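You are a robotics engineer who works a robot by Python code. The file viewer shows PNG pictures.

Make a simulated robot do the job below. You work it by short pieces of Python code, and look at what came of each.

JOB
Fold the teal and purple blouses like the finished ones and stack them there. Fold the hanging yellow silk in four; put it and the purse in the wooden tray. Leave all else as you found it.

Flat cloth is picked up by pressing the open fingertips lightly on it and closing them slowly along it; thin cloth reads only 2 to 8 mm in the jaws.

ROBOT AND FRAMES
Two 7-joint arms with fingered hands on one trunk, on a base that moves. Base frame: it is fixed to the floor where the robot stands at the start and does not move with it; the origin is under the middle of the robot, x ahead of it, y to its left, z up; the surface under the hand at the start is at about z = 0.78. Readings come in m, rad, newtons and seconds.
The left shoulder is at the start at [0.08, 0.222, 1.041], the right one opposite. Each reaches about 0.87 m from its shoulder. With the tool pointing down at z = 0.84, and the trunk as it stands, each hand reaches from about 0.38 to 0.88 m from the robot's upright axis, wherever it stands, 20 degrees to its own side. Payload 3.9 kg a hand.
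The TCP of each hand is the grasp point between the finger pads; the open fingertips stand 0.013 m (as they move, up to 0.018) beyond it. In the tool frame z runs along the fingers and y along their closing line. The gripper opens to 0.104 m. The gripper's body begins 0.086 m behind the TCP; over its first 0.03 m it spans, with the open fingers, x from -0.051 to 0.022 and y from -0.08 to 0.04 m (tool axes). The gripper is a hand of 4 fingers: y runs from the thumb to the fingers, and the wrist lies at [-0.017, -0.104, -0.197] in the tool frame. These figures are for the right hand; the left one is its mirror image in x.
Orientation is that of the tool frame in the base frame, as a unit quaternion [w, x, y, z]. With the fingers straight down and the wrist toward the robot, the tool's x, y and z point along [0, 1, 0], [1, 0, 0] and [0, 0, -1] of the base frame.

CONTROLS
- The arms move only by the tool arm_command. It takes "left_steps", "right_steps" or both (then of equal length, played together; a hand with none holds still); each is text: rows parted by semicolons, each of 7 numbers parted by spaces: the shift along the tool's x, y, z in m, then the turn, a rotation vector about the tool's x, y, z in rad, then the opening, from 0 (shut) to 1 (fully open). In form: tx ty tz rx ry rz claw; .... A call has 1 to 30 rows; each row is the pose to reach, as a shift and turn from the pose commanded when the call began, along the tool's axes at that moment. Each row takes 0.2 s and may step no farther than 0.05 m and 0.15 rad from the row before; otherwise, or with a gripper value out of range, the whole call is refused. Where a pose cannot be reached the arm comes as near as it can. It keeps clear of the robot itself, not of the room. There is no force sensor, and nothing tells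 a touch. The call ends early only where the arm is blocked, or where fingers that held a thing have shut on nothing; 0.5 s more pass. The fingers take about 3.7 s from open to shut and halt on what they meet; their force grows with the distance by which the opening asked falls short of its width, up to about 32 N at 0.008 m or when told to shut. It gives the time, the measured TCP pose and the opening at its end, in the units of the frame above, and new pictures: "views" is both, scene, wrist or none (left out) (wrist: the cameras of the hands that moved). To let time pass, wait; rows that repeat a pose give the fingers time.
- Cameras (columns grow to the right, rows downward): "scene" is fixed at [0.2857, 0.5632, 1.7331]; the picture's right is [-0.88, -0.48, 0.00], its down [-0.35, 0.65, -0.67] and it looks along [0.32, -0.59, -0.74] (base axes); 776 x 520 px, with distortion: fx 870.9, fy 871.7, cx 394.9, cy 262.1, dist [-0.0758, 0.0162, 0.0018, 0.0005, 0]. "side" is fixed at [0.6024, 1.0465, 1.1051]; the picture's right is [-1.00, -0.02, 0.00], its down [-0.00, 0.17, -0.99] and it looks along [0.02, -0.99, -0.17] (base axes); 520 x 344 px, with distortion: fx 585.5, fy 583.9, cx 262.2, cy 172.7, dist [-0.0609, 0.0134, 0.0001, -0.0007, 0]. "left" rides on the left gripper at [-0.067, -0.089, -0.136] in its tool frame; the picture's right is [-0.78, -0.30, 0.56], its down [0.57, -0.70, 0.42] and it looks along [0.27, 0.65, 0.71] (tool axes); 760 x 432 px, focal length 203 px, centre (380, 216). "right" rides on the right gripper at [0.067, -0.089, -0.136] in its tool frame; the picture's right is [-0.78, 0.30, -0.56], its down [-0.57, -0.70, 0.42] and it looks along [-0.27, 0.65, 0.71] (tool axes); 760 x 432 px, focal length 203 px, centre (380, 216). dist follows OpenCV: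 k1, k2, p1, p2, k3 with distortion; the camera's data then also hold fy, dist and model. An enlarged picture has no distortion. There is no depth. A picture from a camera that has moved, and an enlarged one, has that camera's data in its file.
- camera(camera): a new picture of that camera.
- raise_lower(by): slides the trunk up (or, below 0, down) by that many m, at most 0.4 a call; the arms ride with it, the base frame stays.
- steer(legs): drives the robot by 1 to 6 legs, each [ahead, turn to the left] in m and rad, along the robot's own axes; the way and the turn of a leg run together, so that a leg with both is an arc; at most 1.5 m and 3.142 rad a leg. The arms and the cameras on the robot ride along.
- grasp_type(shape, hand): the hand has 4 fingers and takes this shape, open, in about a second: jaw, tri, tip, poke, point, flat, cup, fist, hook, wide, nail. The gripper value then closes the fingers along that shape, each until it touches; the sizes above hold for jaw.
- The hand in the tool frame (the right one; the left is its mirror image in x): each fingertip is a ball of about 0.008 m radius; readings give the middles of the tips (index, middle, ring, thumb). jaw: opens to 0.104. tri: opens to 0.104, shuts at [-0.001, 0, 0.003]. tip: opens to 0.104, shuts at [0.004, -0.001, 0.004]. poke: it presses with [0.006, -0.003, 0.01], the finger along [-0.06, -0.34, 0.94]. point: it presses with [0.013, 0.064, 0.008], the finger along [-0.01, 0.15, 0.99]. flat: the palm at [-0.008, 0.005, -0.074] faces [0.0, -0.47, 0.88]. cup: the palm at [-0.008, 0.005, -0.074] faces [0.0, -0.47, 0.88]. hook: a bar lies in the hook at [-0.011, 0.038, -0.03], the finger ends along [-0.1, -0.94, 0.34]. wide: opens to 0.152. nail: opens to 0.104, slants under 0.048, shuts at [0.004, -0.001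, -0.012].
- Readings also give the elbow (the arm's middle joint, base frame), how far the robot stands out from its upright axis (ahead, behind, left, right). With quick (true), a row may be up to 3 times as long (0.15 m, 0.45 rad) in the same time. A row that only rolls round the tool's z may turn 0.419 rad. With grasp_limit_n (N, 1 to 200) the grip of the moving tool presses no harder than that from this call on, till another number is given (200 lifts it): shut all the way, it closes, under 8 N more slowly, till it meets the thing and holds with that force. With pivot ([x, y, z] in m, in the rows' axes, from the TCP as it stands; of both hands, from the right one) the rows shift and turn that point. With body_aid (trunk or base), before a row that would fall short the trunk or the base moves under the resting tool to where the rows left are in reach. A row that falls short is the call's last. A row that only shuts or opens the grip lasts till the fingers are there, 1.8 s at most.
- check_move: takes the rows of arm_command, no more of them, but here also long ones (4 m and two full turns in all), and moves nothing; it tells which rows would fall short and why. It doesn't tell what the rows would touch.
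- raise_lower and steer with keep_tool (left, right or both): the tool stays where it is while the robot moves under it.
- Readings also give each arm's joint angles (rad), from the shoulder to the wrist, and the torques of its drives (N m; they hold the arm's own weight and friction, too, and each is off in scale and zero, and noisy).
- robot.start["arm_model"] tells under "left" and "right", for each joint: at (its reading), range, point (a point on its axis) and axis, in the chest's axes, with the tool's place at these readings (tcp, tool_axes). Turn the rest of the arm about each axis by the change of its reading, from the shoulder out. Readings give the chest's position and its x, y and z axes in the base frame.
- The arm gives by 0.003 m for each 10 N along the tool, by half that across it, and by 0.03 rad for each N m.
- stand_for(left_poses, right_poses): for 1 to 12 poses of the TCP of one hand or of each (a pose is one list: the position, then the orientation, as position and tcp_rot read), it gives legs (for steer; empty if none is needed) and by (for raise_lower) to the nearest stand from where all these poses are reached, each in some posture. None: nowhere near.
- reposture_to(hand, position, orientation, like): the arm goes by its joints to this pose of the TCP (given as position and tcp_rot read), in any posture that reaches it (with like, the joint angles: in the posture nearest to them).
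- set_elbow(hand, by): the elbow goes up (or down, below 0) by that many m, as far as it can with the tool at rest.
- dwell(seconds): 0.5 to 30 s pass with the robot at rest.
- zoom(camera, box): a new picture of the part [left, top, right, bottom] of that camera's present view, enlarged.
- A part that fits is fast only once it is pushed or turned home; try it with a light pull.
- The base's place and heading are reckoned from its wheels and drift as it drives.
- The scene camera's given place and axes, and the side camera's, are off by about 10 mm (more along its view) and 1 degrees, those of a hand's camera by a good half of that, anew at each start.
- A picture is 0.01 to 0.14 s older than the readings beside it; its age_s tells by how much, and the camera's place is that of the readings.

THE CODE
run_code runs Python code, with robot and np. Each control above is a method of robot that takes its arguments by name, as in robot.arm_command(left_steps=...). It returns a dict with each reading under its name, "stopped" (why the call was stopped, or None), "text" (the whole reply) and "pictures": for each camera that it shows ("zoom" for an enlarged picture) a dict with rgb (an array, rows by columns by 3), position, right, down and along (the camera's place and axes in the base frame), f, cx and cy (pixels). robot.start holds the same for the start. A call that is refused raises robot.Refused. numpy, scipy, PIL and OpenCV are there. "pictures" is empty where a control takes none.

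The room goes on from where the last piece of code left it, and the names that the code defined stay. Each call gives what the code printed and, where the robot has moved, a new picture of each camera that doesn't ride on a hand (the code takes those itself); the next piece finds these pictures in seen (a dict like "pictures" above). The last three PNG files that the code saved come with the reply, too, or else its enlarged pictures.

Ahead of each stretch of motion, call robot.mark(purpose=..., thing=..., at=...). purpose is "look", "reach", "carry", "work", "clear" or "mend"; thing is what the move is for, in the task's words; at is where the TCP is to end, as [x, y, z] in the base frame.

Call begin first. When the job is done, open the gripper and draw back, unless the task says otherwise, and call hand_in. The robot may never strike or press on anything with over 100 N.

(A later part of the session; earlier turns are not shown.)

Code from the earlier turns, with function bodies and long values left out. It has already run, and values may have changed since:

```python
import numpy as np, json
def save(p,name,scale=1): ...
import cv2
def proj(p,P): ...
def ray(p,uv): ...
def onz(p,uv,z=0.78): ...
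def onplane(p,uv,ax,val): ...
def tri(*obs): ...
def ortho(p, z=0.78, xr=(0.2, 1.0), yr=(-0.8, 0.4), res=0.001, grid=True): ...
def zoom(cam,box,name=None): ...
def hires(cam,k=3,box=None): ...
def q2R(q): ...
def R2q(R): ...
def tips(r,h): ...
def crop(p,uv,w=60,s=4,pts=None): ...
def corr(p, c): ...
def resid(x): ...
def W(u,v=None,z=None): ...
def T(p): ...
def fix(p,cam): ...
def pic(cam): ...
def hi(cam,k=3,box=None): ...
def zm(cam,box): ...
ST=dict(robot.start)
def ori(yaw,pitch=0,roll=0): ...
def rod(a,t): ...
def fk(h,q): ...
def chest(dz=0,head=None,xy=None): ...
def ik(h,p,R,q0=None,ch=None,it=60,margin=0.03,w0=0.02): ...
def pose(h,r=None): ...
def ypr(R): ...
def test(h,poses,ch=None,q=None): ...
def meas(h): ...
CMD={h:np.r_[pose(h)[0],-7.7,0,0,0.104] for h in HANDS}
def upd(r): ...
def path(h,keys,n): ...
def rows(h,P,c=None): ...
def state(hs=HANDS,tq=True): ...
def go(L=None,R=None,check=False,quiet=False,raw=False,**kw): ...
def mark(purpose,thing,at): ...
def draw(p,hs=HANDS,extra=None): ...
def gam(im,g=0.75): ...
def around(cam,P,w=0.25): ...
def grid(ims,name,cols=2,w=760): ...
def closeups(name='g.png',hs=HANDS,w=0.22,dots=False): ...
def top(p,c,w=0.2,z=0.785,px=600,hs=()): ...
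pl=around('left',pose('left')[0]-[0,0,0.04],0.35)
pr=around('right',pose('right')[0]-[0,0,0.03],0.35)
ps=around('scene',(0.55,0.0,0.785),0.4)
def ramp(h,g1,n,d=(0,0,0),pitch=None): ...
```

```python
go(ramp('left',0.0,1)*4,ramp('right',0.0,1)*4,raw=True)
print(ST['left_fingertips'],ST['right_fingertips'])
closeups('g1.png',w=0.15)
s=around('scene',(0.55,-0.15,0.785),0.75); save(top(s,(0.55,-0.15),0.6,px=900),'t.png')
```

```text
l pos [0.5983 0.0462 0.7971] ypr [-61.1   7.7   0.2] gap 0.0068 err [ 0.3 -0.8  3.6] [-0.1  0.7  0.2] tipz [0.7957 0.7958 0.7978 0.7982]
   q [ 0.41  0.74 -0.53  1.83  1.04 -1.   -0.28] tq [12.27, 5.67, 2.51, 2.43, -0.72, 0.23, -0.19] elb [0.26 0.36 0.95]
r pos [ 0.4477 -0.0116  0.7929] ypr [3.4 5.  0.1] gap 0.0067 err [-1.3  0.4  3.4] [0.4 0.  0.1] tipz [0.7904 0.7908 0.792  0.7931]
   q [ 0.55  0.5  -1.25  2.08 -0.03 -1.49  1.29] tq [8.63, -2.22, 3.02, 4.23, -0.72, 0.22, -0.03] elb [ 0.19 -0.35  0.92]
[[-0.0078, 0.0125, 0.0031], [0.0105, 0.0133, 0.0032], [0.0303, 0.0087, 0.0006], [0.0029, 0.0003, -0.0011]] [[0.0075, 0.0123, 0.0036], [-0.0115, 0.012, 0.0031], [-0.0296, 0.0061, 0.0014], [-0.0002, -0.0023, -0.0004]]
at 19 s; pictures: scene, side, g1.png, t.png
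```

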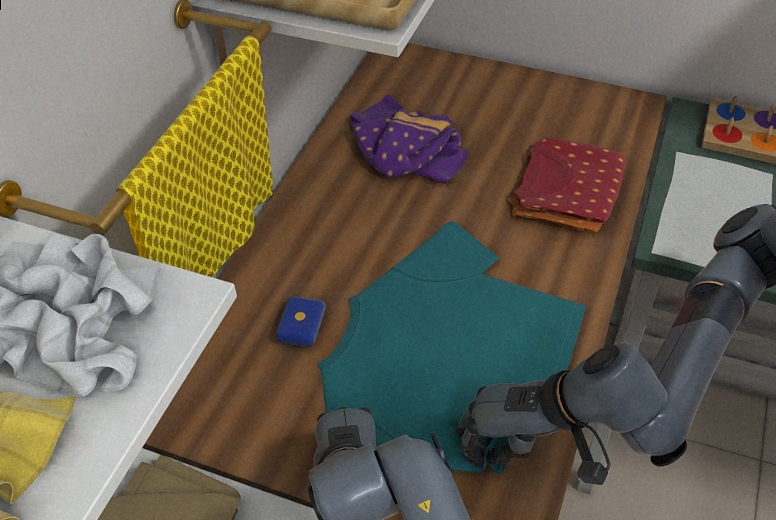

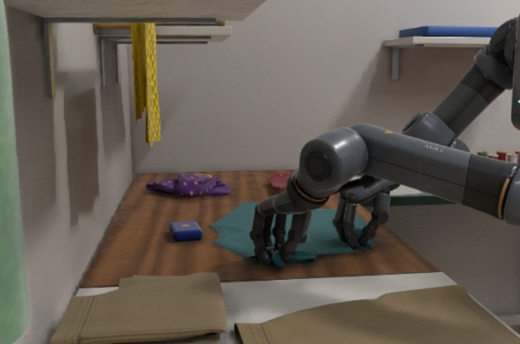

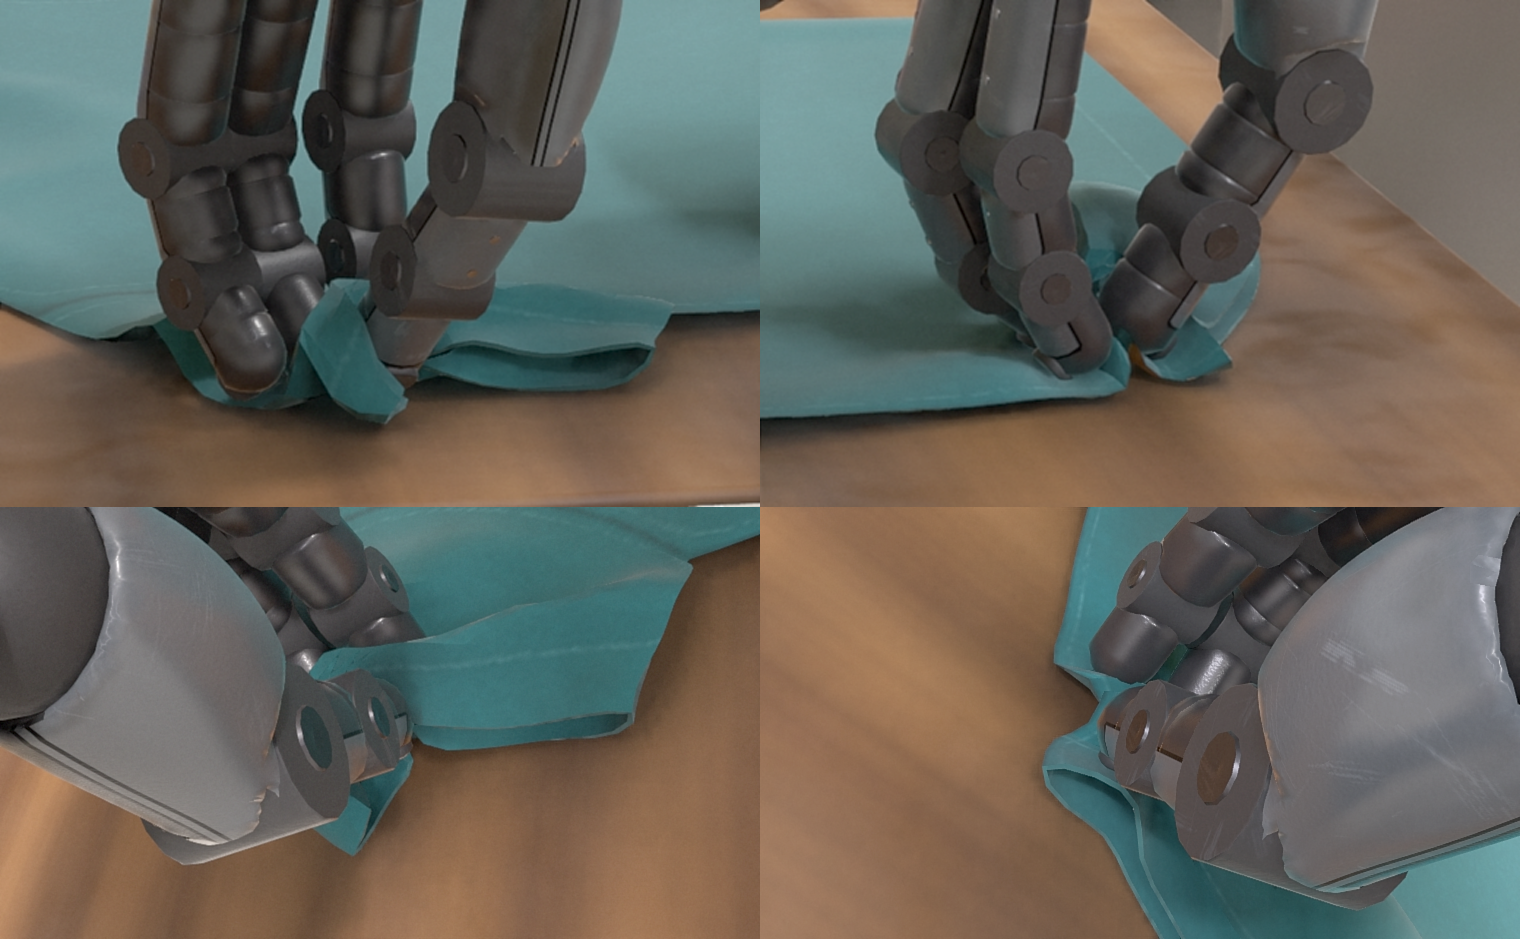

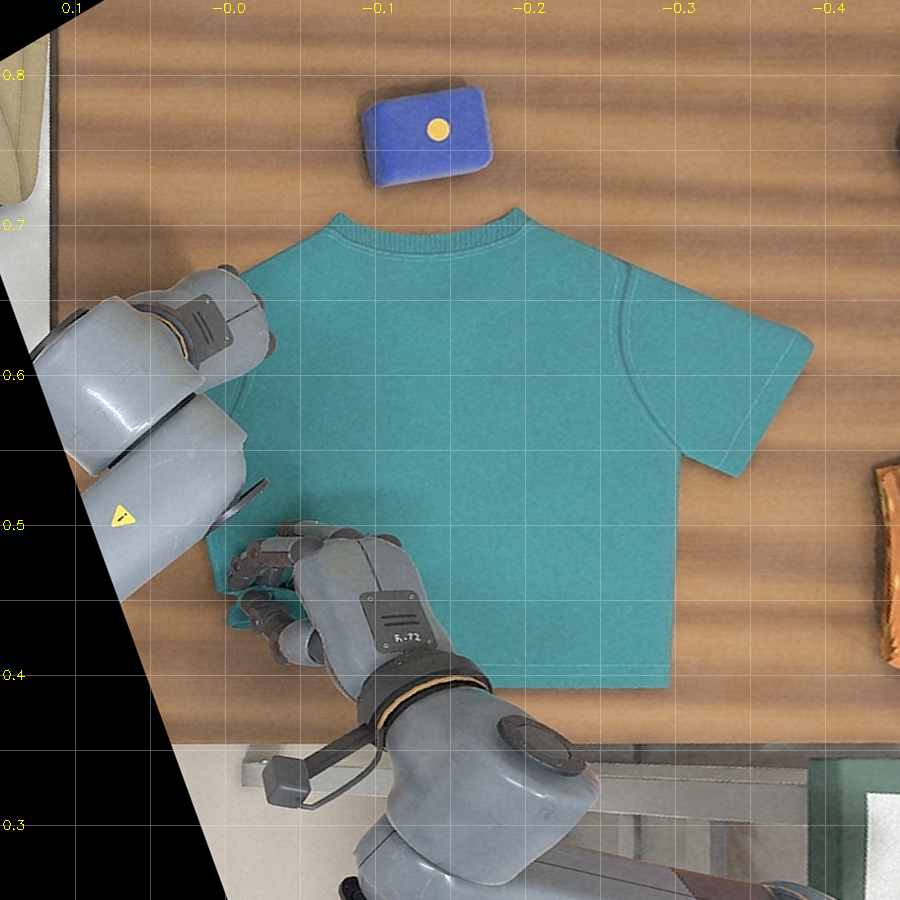

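```python
def arcpath(h,n,end,height,ease=True,axis=1):
    """half-ellipse from the commanded pose to end (7-vector)"""
    c=CMD[h].copy(); e=np.array([c[i] if x is None else x for i,x in enumerate(end)],float); out=[]
    for i in range(1,n+1):
        t=i/n; s=0.5*t+0.5*(t*t*(3-2*t)) if ease else t; ph=np.pi*s; w=(1-np.cos(ph))/2
        p=c+(e-c)*w; p[3:6]=c[3:6]+(e-c)[3:6]*s; p[2]=c[2]+(e[2]-c[2])*w+height*np.sin(ph); out.append(p)
    return out
L=arcpath('left',18,(0.598,-0.150,0.810,-112,-25,0,0),0.088)
R=arcpath('right',18,(0.453,-0.103,0.815,0,0,30,0),0.036)
go(L,R,raw=True,check=True)
mark('work','teal blouse',(0.598,-0.15,0.81))
```

```text
left 18 rows, max step [0.022 0.073]
right 18 rows, max step [0.011 0.037]
every row is in reach
left fingertips at the last pose, as now bent (base frame): [[0.603, -0.076, 0.804], [0.621, -0.082, 0.803], [0.64, -0.083, 0.808], [0.614, -0.07, 0.812]]
right fingertips at the last pose, as now bent (base frame): [[0.473, -0.031, 0.817], [0.475, -0.048, 0.808], [0.471, -0.066, 0.8], [0.459, -0.042, 0.816]]
at 19 s; pictures: scene, side
```

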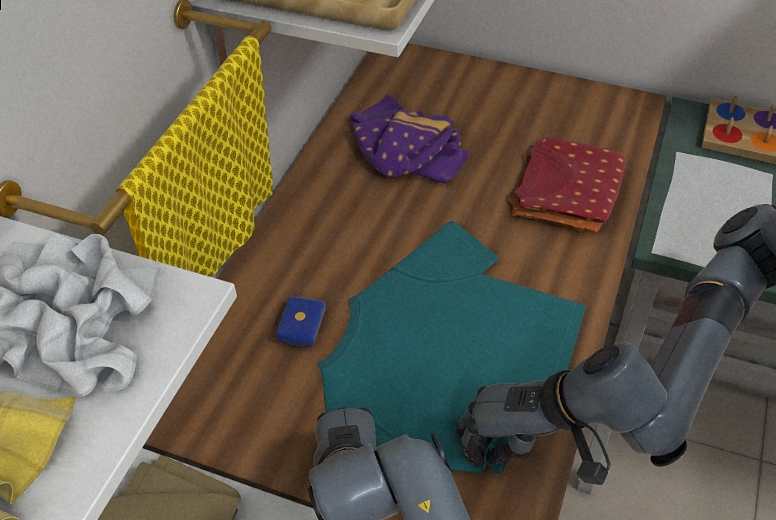

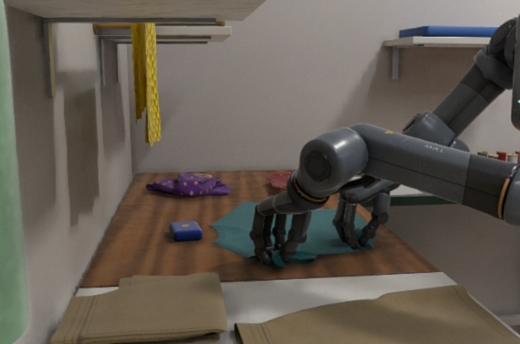

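```python
go(L,R,raw=True)
def overview(name='t.png',c=(0.55,-0.15),w=0.6,z=0.787):
    s=around('scene',(c[0],c[1],z),w*1.25); d=around('side',(c[0],c[1],z+0.02),w*0.85)
    a=top(s,c,w,z,px=760); b=cv2.resize(gam(d['rgb']),(760,503),interpolation=cv2.INTER_CUBIC)
    grid([a,b],name); return s
closeups('g1.png',w=0.25); overview();
```

```text
l pos [ 0.5976 -0.1508  0.812 ] ypr [-1.12e+02 -2.50e+01  1.00e-01] gap 0.0065 err [-0.4 -0.8  2. ] [0.  0.  0.1] tipz [0.8037 0.8035 0.8092 0.8124]
   q [ 1.24  0.09 -1.    0.88  1.24 -1.44 -0.9 ] tq [21.48, 2.94, 2.73, 2.05, -0.65, 0.12, -0.14] elb [0.38 0.11 1.06]
r pos [ 0.4518 -0.1028  0.8158] ypr [-0.1 -0.4 30.2] gap 0.0011 err [-1.2  0.2  0.8] [-0.1 -0.4  0.2] tipz [0.817  0.8061 0.7998 0.8165]
   q [ 0.19  0.87 -0.79  2.28  0.42 -0.92  1.21] tq [8.24, 2.71, 4.52, 4.92, -1.37, 0.91, 0.0] elb [ 0.09 -0.44  0.95]
at 23 s; pictures: scene, side, g1.png, t.png
```

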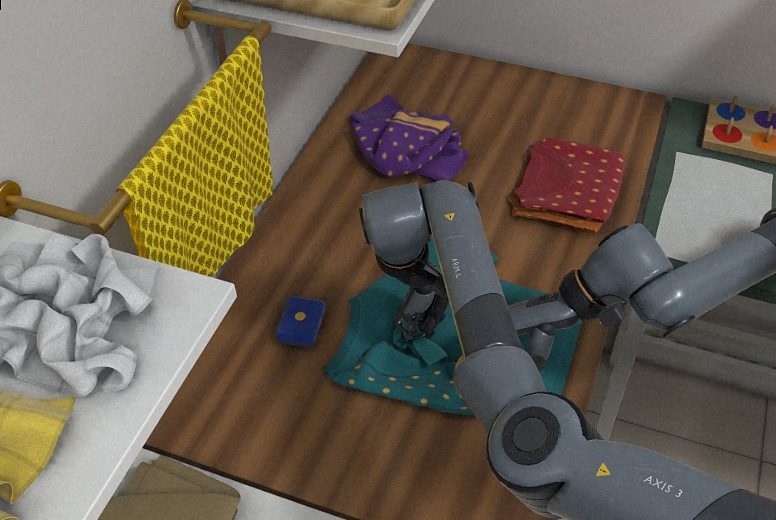

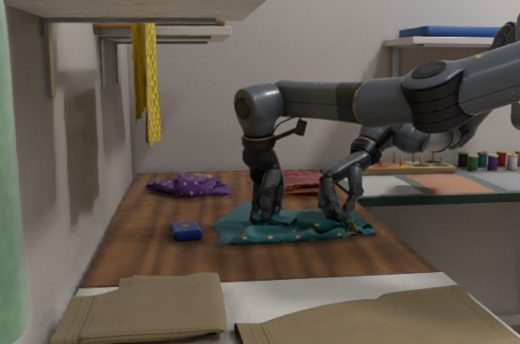

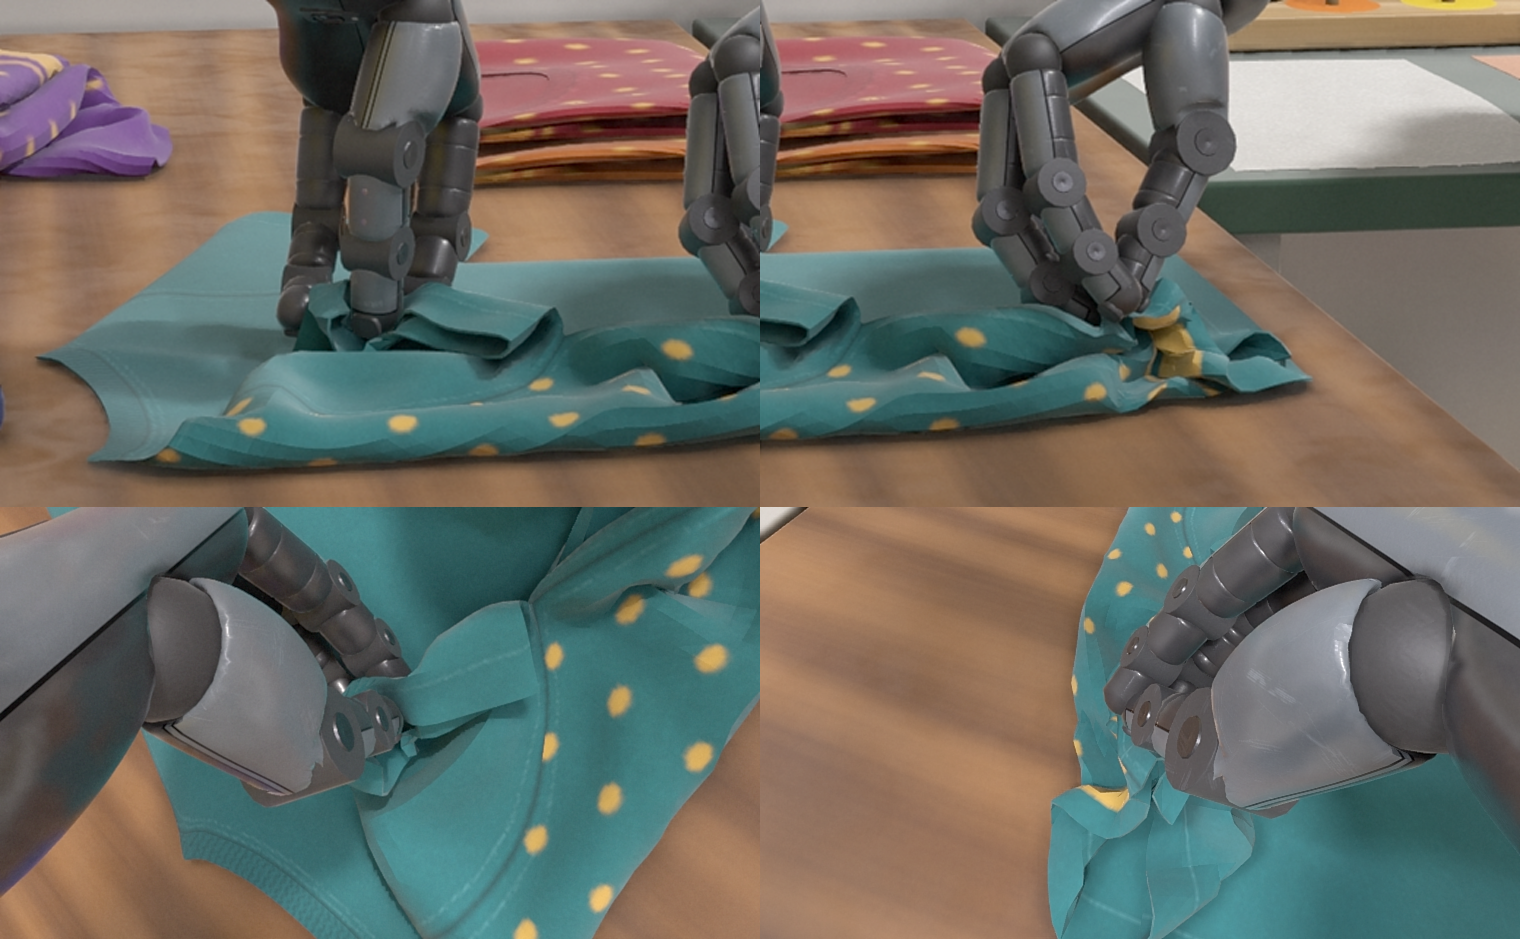

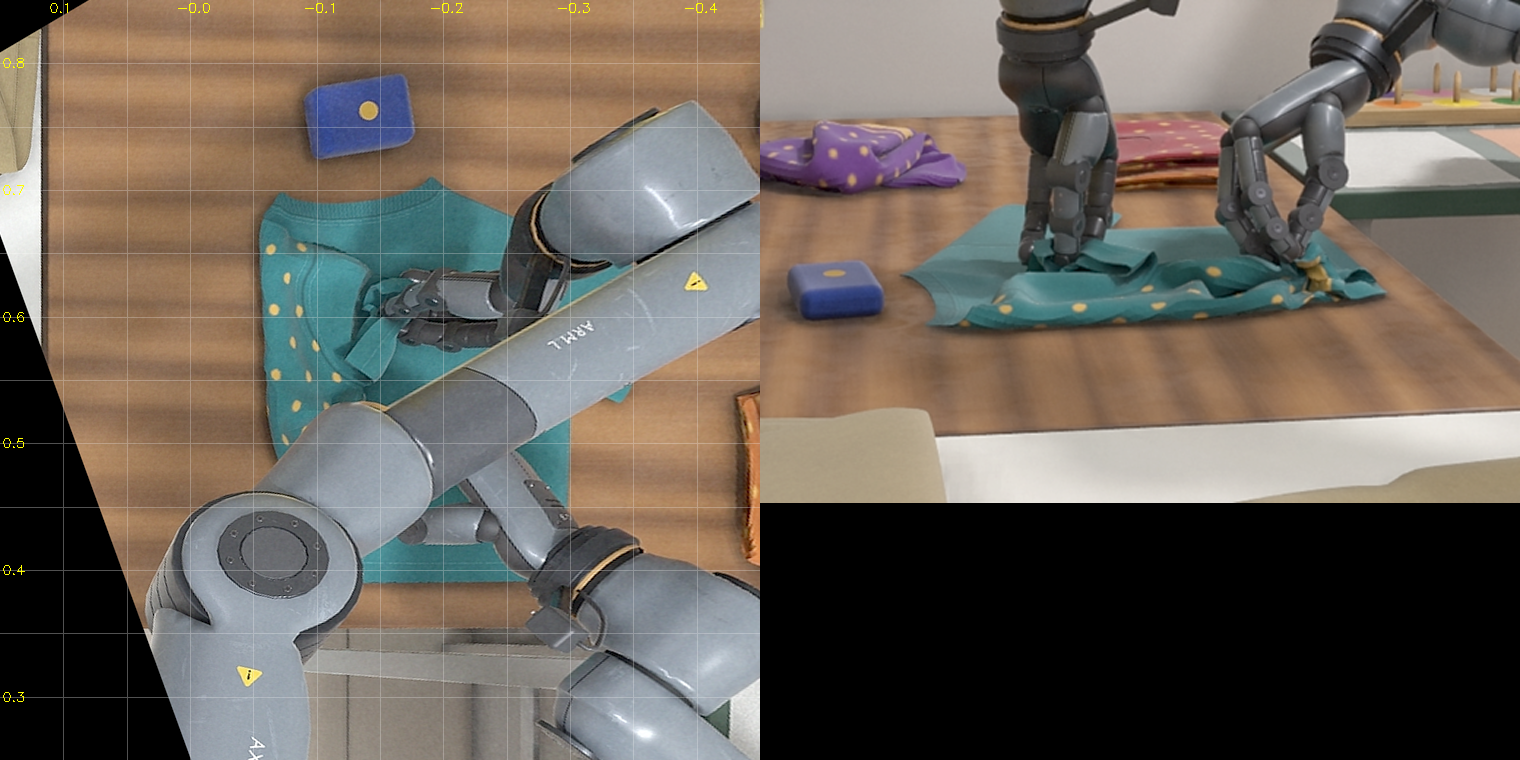

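```python
mark('clear','teal blouse',(0.575,-0.21,0.83))
go([(1.0,0.594,-0.162,0.812,-112,-15,0,0.028),(2.0,0.578,-0.205,0.809,-105,3,0,0.035),(2.6,0.57,-0.222,0.835,-95,3,0,0.04)],
   [(1.0,0.453,-0.108,0.818,0,0,28,0.028),(2.0,0.445,-0.16,0.835,5,0,15,0.04),(2.6,0.44,-0.21,0.85,10,0,5,0.045)])
closeups('g1.png',w=0.45); overview();
```

```text
l pos [ 0.5692 -0.2225  0.8367] ypr [-95.    3.1   0.5] gap 0.0401 err [-0.8 -0.5  1.7] [0.  0.1 0.5] tipz [0.8345 0.8348 0.839  0.8319]
   q [ 1.03  0.19 -0.82  1.22  1.27 -1.15 -0.61] tq [21.78, 0.61, 3.15, 3.35, -0.43, 0.92, -0.17] elb [0.37 0.16 1.01]
r pos [ 0.4392 -0.21    0.8508] ypr [10.1  0.   5.4] gap 0.0433 err [-0.8 -0.   0.8] [0.1 0.  0.4] tipz [0.8475 0.8457 0.8472 0.8481]
   q [ 0.29  1.23 -0.71  2.43  0.6  -1.07  0.96] tq [9.36, 6.31, 5.05, 3.08, -1.59, 0.56, 0.1] elb [ 0.08 -0.5   1.04]
at 26 s; pictures: scene, side, g1.png, t.png
```

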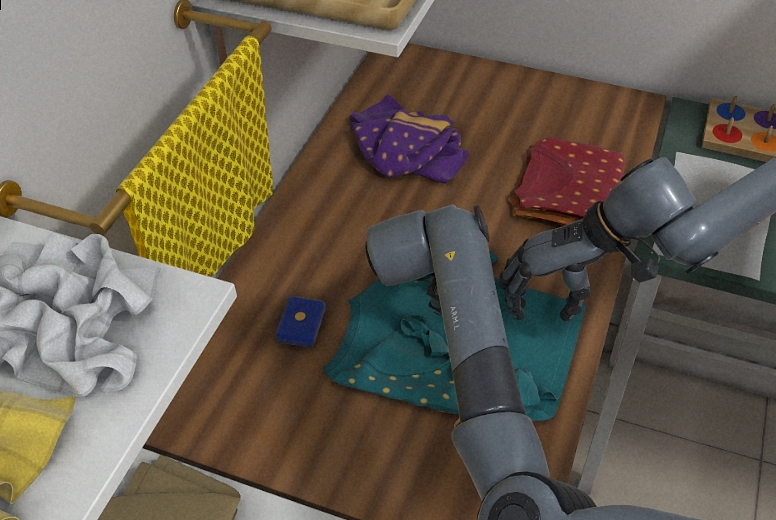

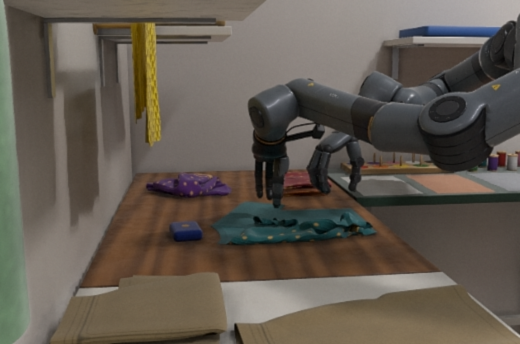

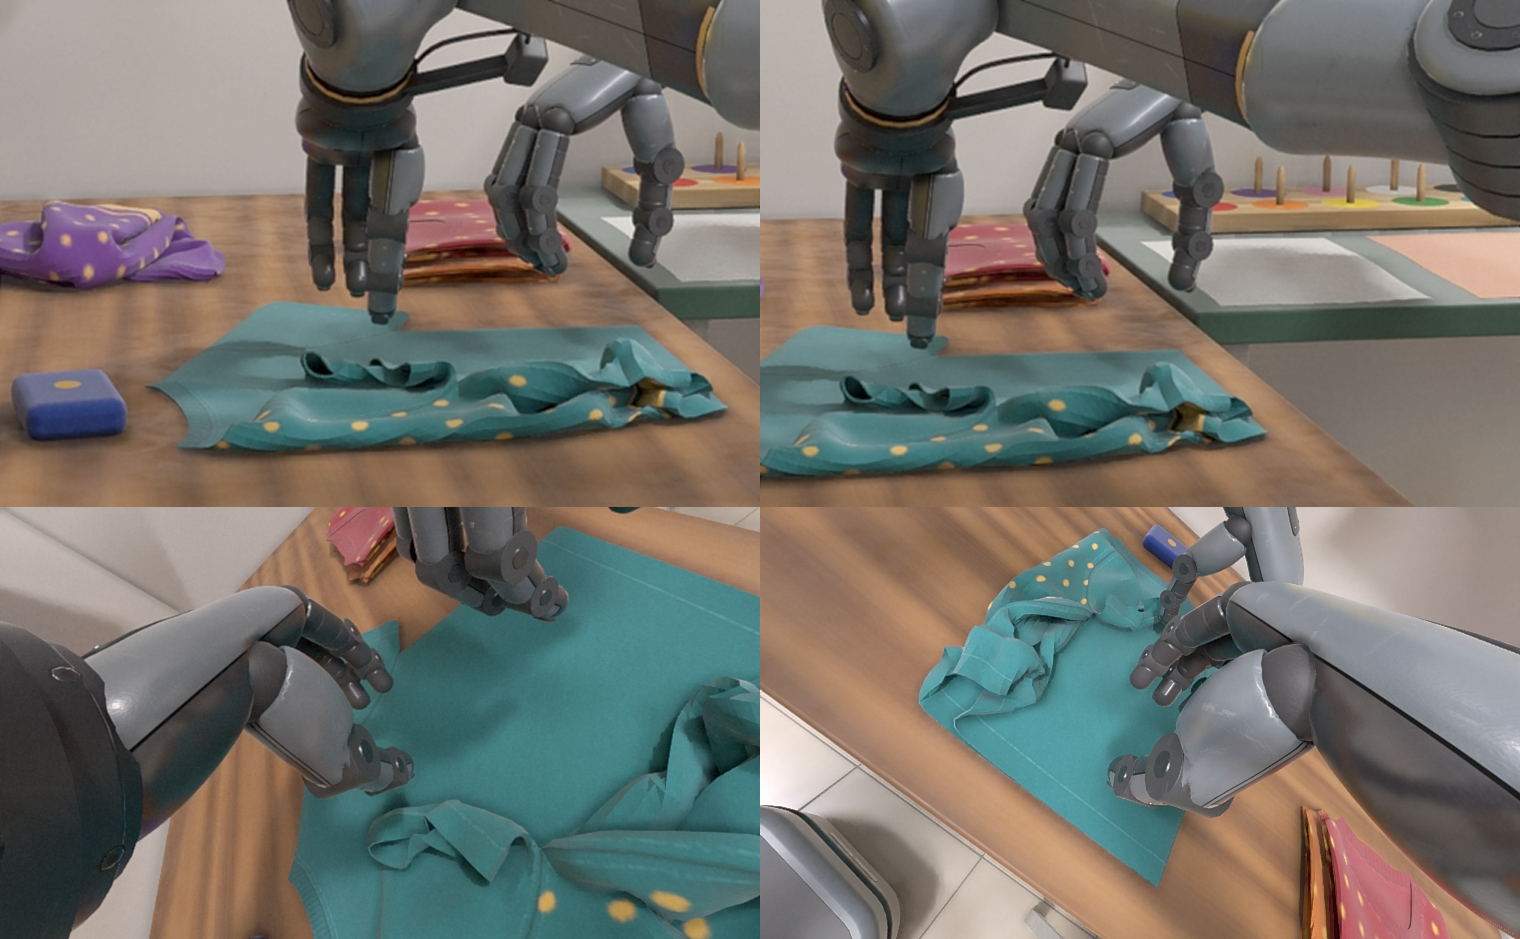

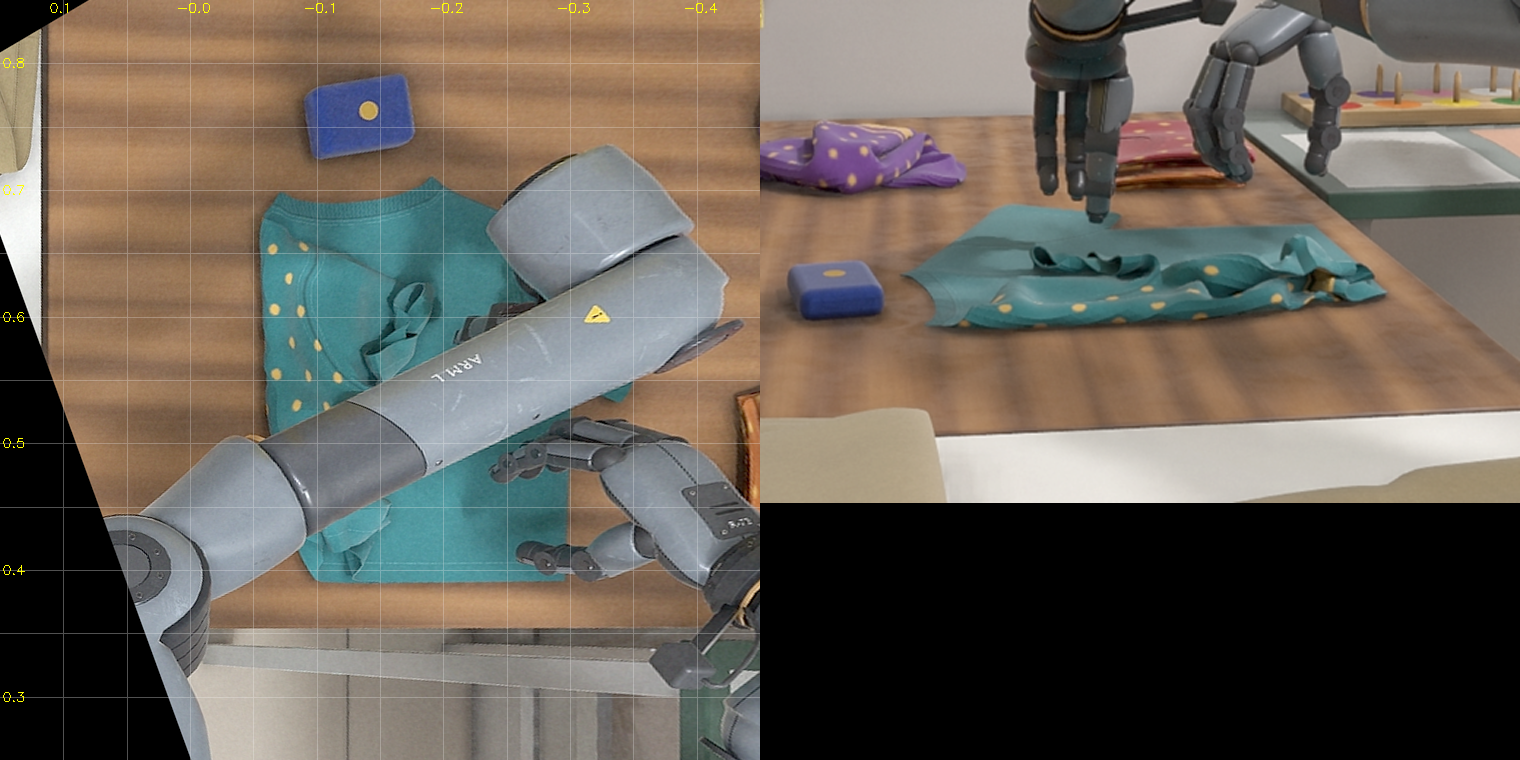

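```python
a=around('right',(0.44,-0.11,0.795),0.2); b=around('left',(0.46,-0.11,0.795),0.3); c=around('side',(0.45,-0.1,0.8),0.2); d=around('scene',(0.44,-0.11,0.795),0.2)
save(gam(a['rgb']),'a.png',2)
grid([gam(x['rgb']) for x in (b,c,d)]+[top(around('right',(0.47,-0.11,0.795),0.35),(0.47,-0.11),0.22,0.795)],'g.png')
```

```text
at 26 s; pictures: a.png, g.png
```

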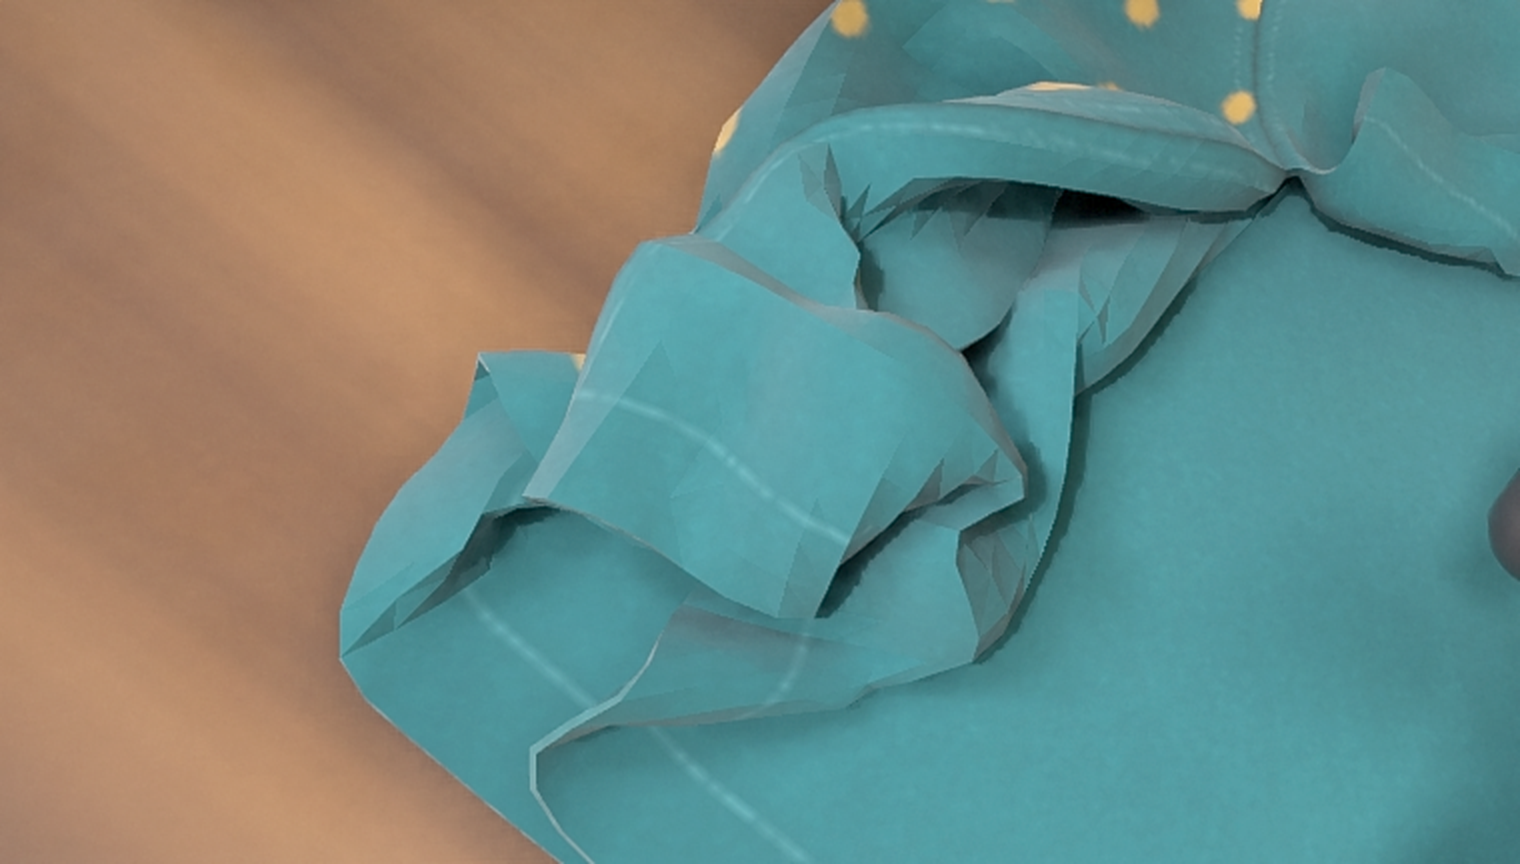

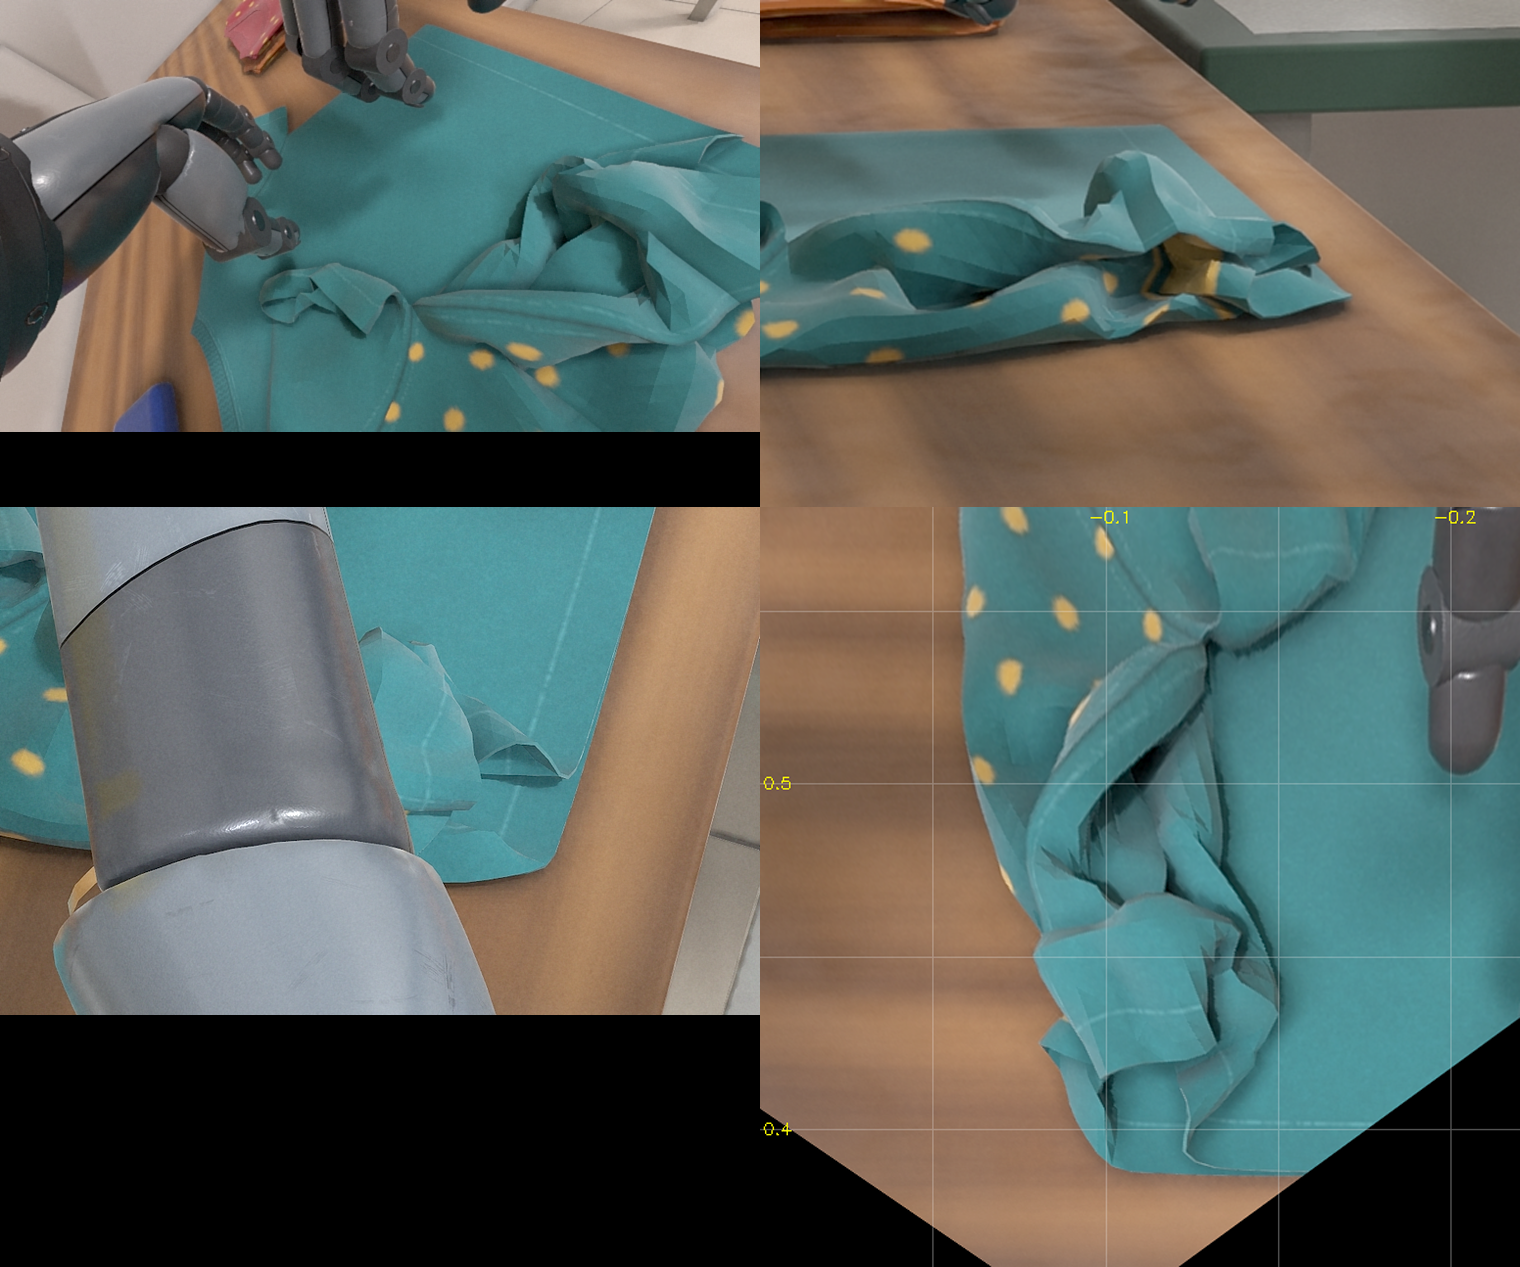

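```python
k=776/760; ks=520/760
print('corner',tri((a,(262,248)),(d,(478*k,300*k)),(c,(487*ks,250*ks))))
print('corner2',tri((a,(262,248)),(d,(478*k,300*k))))
print('hem fold',tri((a,(395,306)),(d,(468*k,195*k))))
print('seam apex',tri((a,(322,121)),(c,(405*ks,205*ks))))
print('bottom hem end',tri((a,(171,329)),(d,(550*k,358*k)),(c,(591*ks,296*ks))))
print('armpit',tri((a,(645,88)),(b,(415,303))))
test('left',[((.43,-.10,.8),(-80,5)),((.41,-.0,.82),(-85,0)),((.41,-.06,.86),(-90,-20)),((.41,-.11,.81),(-95,-50))])
```

```text
corner (array([ 0.4154, -0.1022,  0.7993]), array([0.0027, 0.003 , 0.0053]))
corner2 (array([ 0.4125, -0.1012,  0.8012]), array([0.0002, 0.0002]))
hem fold (array([ 0.422 , -0.1316,  0.8015]), array([0.0009, 0.0009]))
seam apex (array([ 0.4435, -0.0901,  0.815 ]), array([0.0034, 0.0034]))
bottom hem end (array([ 0.3917, -0.0994,  0.7869]), array([0.0007, 0.0007, 0.0013]))
armpit (array([ 0.5339, -0.1341,  0.8034]), array([0.0032, 0.0032]))
l (0.43, -0.1, 0.8) (-80, 5) e 0.000 [ 0.45  0.62 -0.88  2.13  0.82 -1.09 -0.07] elb [0.26 0.33 0.93] wr [0.43 0.02 0.99]
l (0.41, -0.0, 0.82) (-85, 0) e 0.000 [ 0.35  0.92 -0.72  2.35  1.07 -1.15 -0.22] elb [0.24 0.41 0.97] wr [0.42 0.11 1.02]
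l (0.41, -0.06, 0.86) (-90, -20) e 0.000 [ 0.81  0.64 -0.94  2.16  1.09 -1.57  0.01] elb [0.34 0.3  0.99] wr [ 0.43 -0.03  1.08]
l (0.41, -0.11, 0.81) (-95, -50) e 0.000 [ 1.12  0.21 -1.27  1.62  1.12 -1.82  0.03] elb [0.37 0.15 1.02] wr [ 0.42 -0.19  1.02]
at 26 s; pictures: none, as the robot has not moved
```

```python
L=[(0.8,0.55,-0.14,0.855,-92,12,0,0.035),(1.8,0.445,-0.088,0.85,-90,27,0,0.03),(2.6,0.434,-0.088,0.822,-90,30,0,0.03)]
R=[(0.8,0.46,-0.31,0.865,28,2,2,0.05),(1.8,0.585,-0.347,0.845,55,4,0,0.05),(2.6,0.598,-0.348,0.815,60,4,0,0.05)]
go(L,R,check=True)
mark('mend','teal blouse',(0.434,-0.1,0.81))
go(L,R)
P=(0.434,-0.1,0.805)
a=around('left',P,0.16); b=around('right',P,0.2); c=around('side',P,0.16); d=around('scene',P,0.16)
grid([gam(draw(x,['left'],[(0.413,-0.101,0.801),(0.4435,-0.09,0.815)])) for x in (a,b,c,d)],'g.png')
```

```text
left 13 rows, max step [0.031 0.063]
right 13 rows, max step [0.035 0.113]
every row is in reach
left fingertips at the last pose, as now bent (base frame): [[0.436, -0.056, 0.833], [0.456, -0.054, 0.833], [0.477, -0.049, 0.837], [0.439, -0.006, 0.805]]
right fingertips at the last pose, as now bent (base frame): [[0.641, -0.233, 0.813], [0.66, -0.24, 0.813], [0.68, -0.248, 0.816], [0.627, -0.293, 0.809]]
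l pos [ 0.4337 -0.0881  0.8225] ypr [-89.9  30.1   0.4] gap 0.0302 err [-0.3 -0.1  0.5] [0.1 0.1 0.4] tipz [0.8302 0.8309 0.8343 0.8073]
   q [ 0.2   0.63 -0.57  2.12  1.38 -0.89 -0.75] tq [11.54, 1.34, 2.45, 4.49, 0.13, 1.05, -0.12] elb [0.2  0.35 0.91]
r pos [ 0.5976 -0.3474  0.8144] ypr [59.9  3.8  0.3] gap 0.0492 err [-0.4  0.6 -0.6] [-0.1 -0.2  0.3] tipz [0.8116 0.8122 0.8152 0.8092]
   q [ 0.75  0.97 -0.66  1.35  1.74 -1.13 -0.94] tq [16.35, 11.03, 6.18, 2.68, -0.17, 0.62, 0.12] elb [ 0.2  -0.46  1.04]
at 30 s; pictures: scene, side, g.png
```

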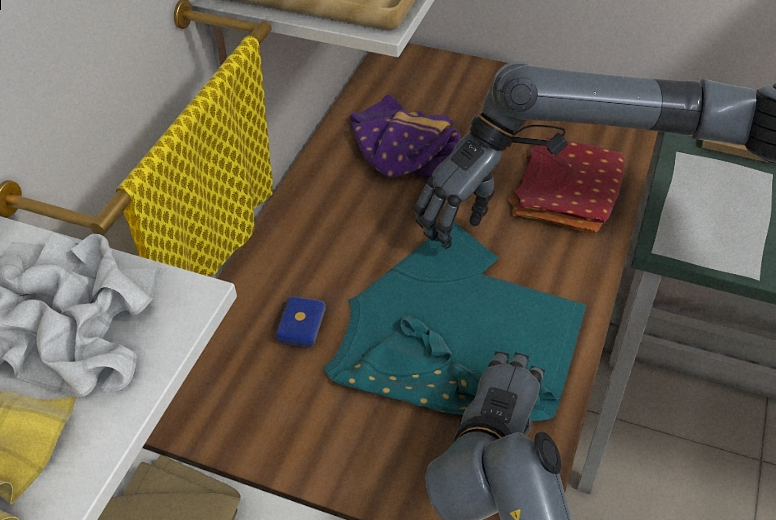

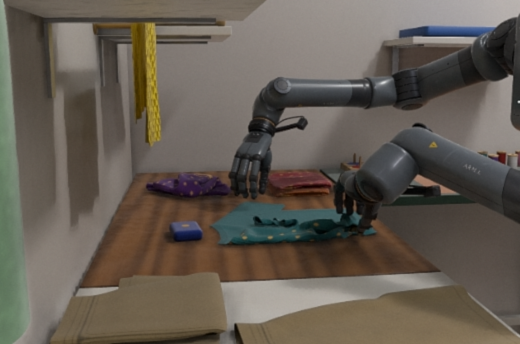

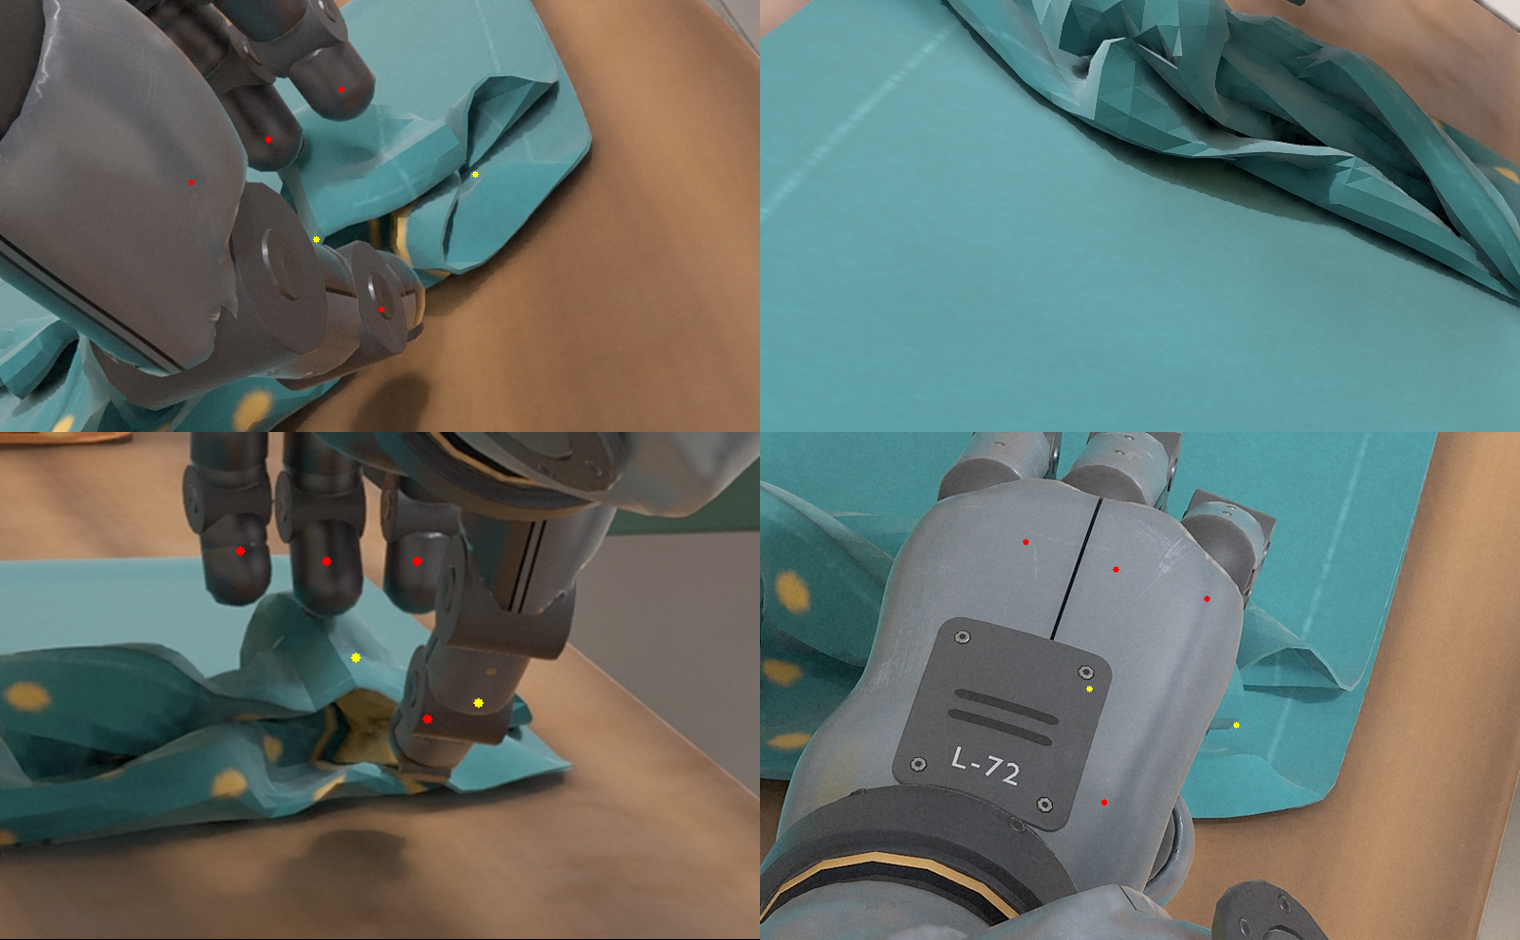

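```python
P=[[0.436,-0.091,0.818,-90,30,0,0.03],[0.437,-0.096,0.815,-90,30,0,0.03],[0.437,-0.103,0.8145,-90,30,0,0.03],[0.437,-0.110,0.8145,-90,30,0,0.03],[0.437,-0.114,0.8145,-90,30,0,0.03],
   [0.437,-0.112,0.812,-90,30,0,0.025],[0.437,-0.110,0.809,-90,30,0,0.02],[0.437,-0.108,0.806,-90,30,0,0.015]]+[[0.437,-0.108,0.805,-90,30,0,0.0]]*3
go(P,raw=True); print(ST['left_fingertips'])
P=(0.434,-0.1,0.805)
a=around('left',P,0.16); c=around('side',P,0.16)
grid([gam(x['rgb']) for x in (a,c)],'g.png')
```

```text
l pos [ 0.4376 -0.1083  0.8056] ypr [-89.9  30.1   0.4] gap 0.0055 err [ 0.6 -0.3  0.6] [0.1 0.1 0.4] tipz [0.8078 0.8083 0.8084 0.8078]
   q [ 0.24  0.57 -0.63  2.05  1.34 -0.86 -0.77] tq [11.4, 0.93, 2.31, 4.91, 0.05, 1.05, -0.06] elb [0.21 0.34 0.9 ]
[[-0.0082, 0.0123, 0.0045], [0.011, 0.0109, 0.0033], [0.0299, 0.006, 0.0005], [0.0004, 0.0008, -0.0021]]
at 33 s; pictures: scene, side, g.png
```

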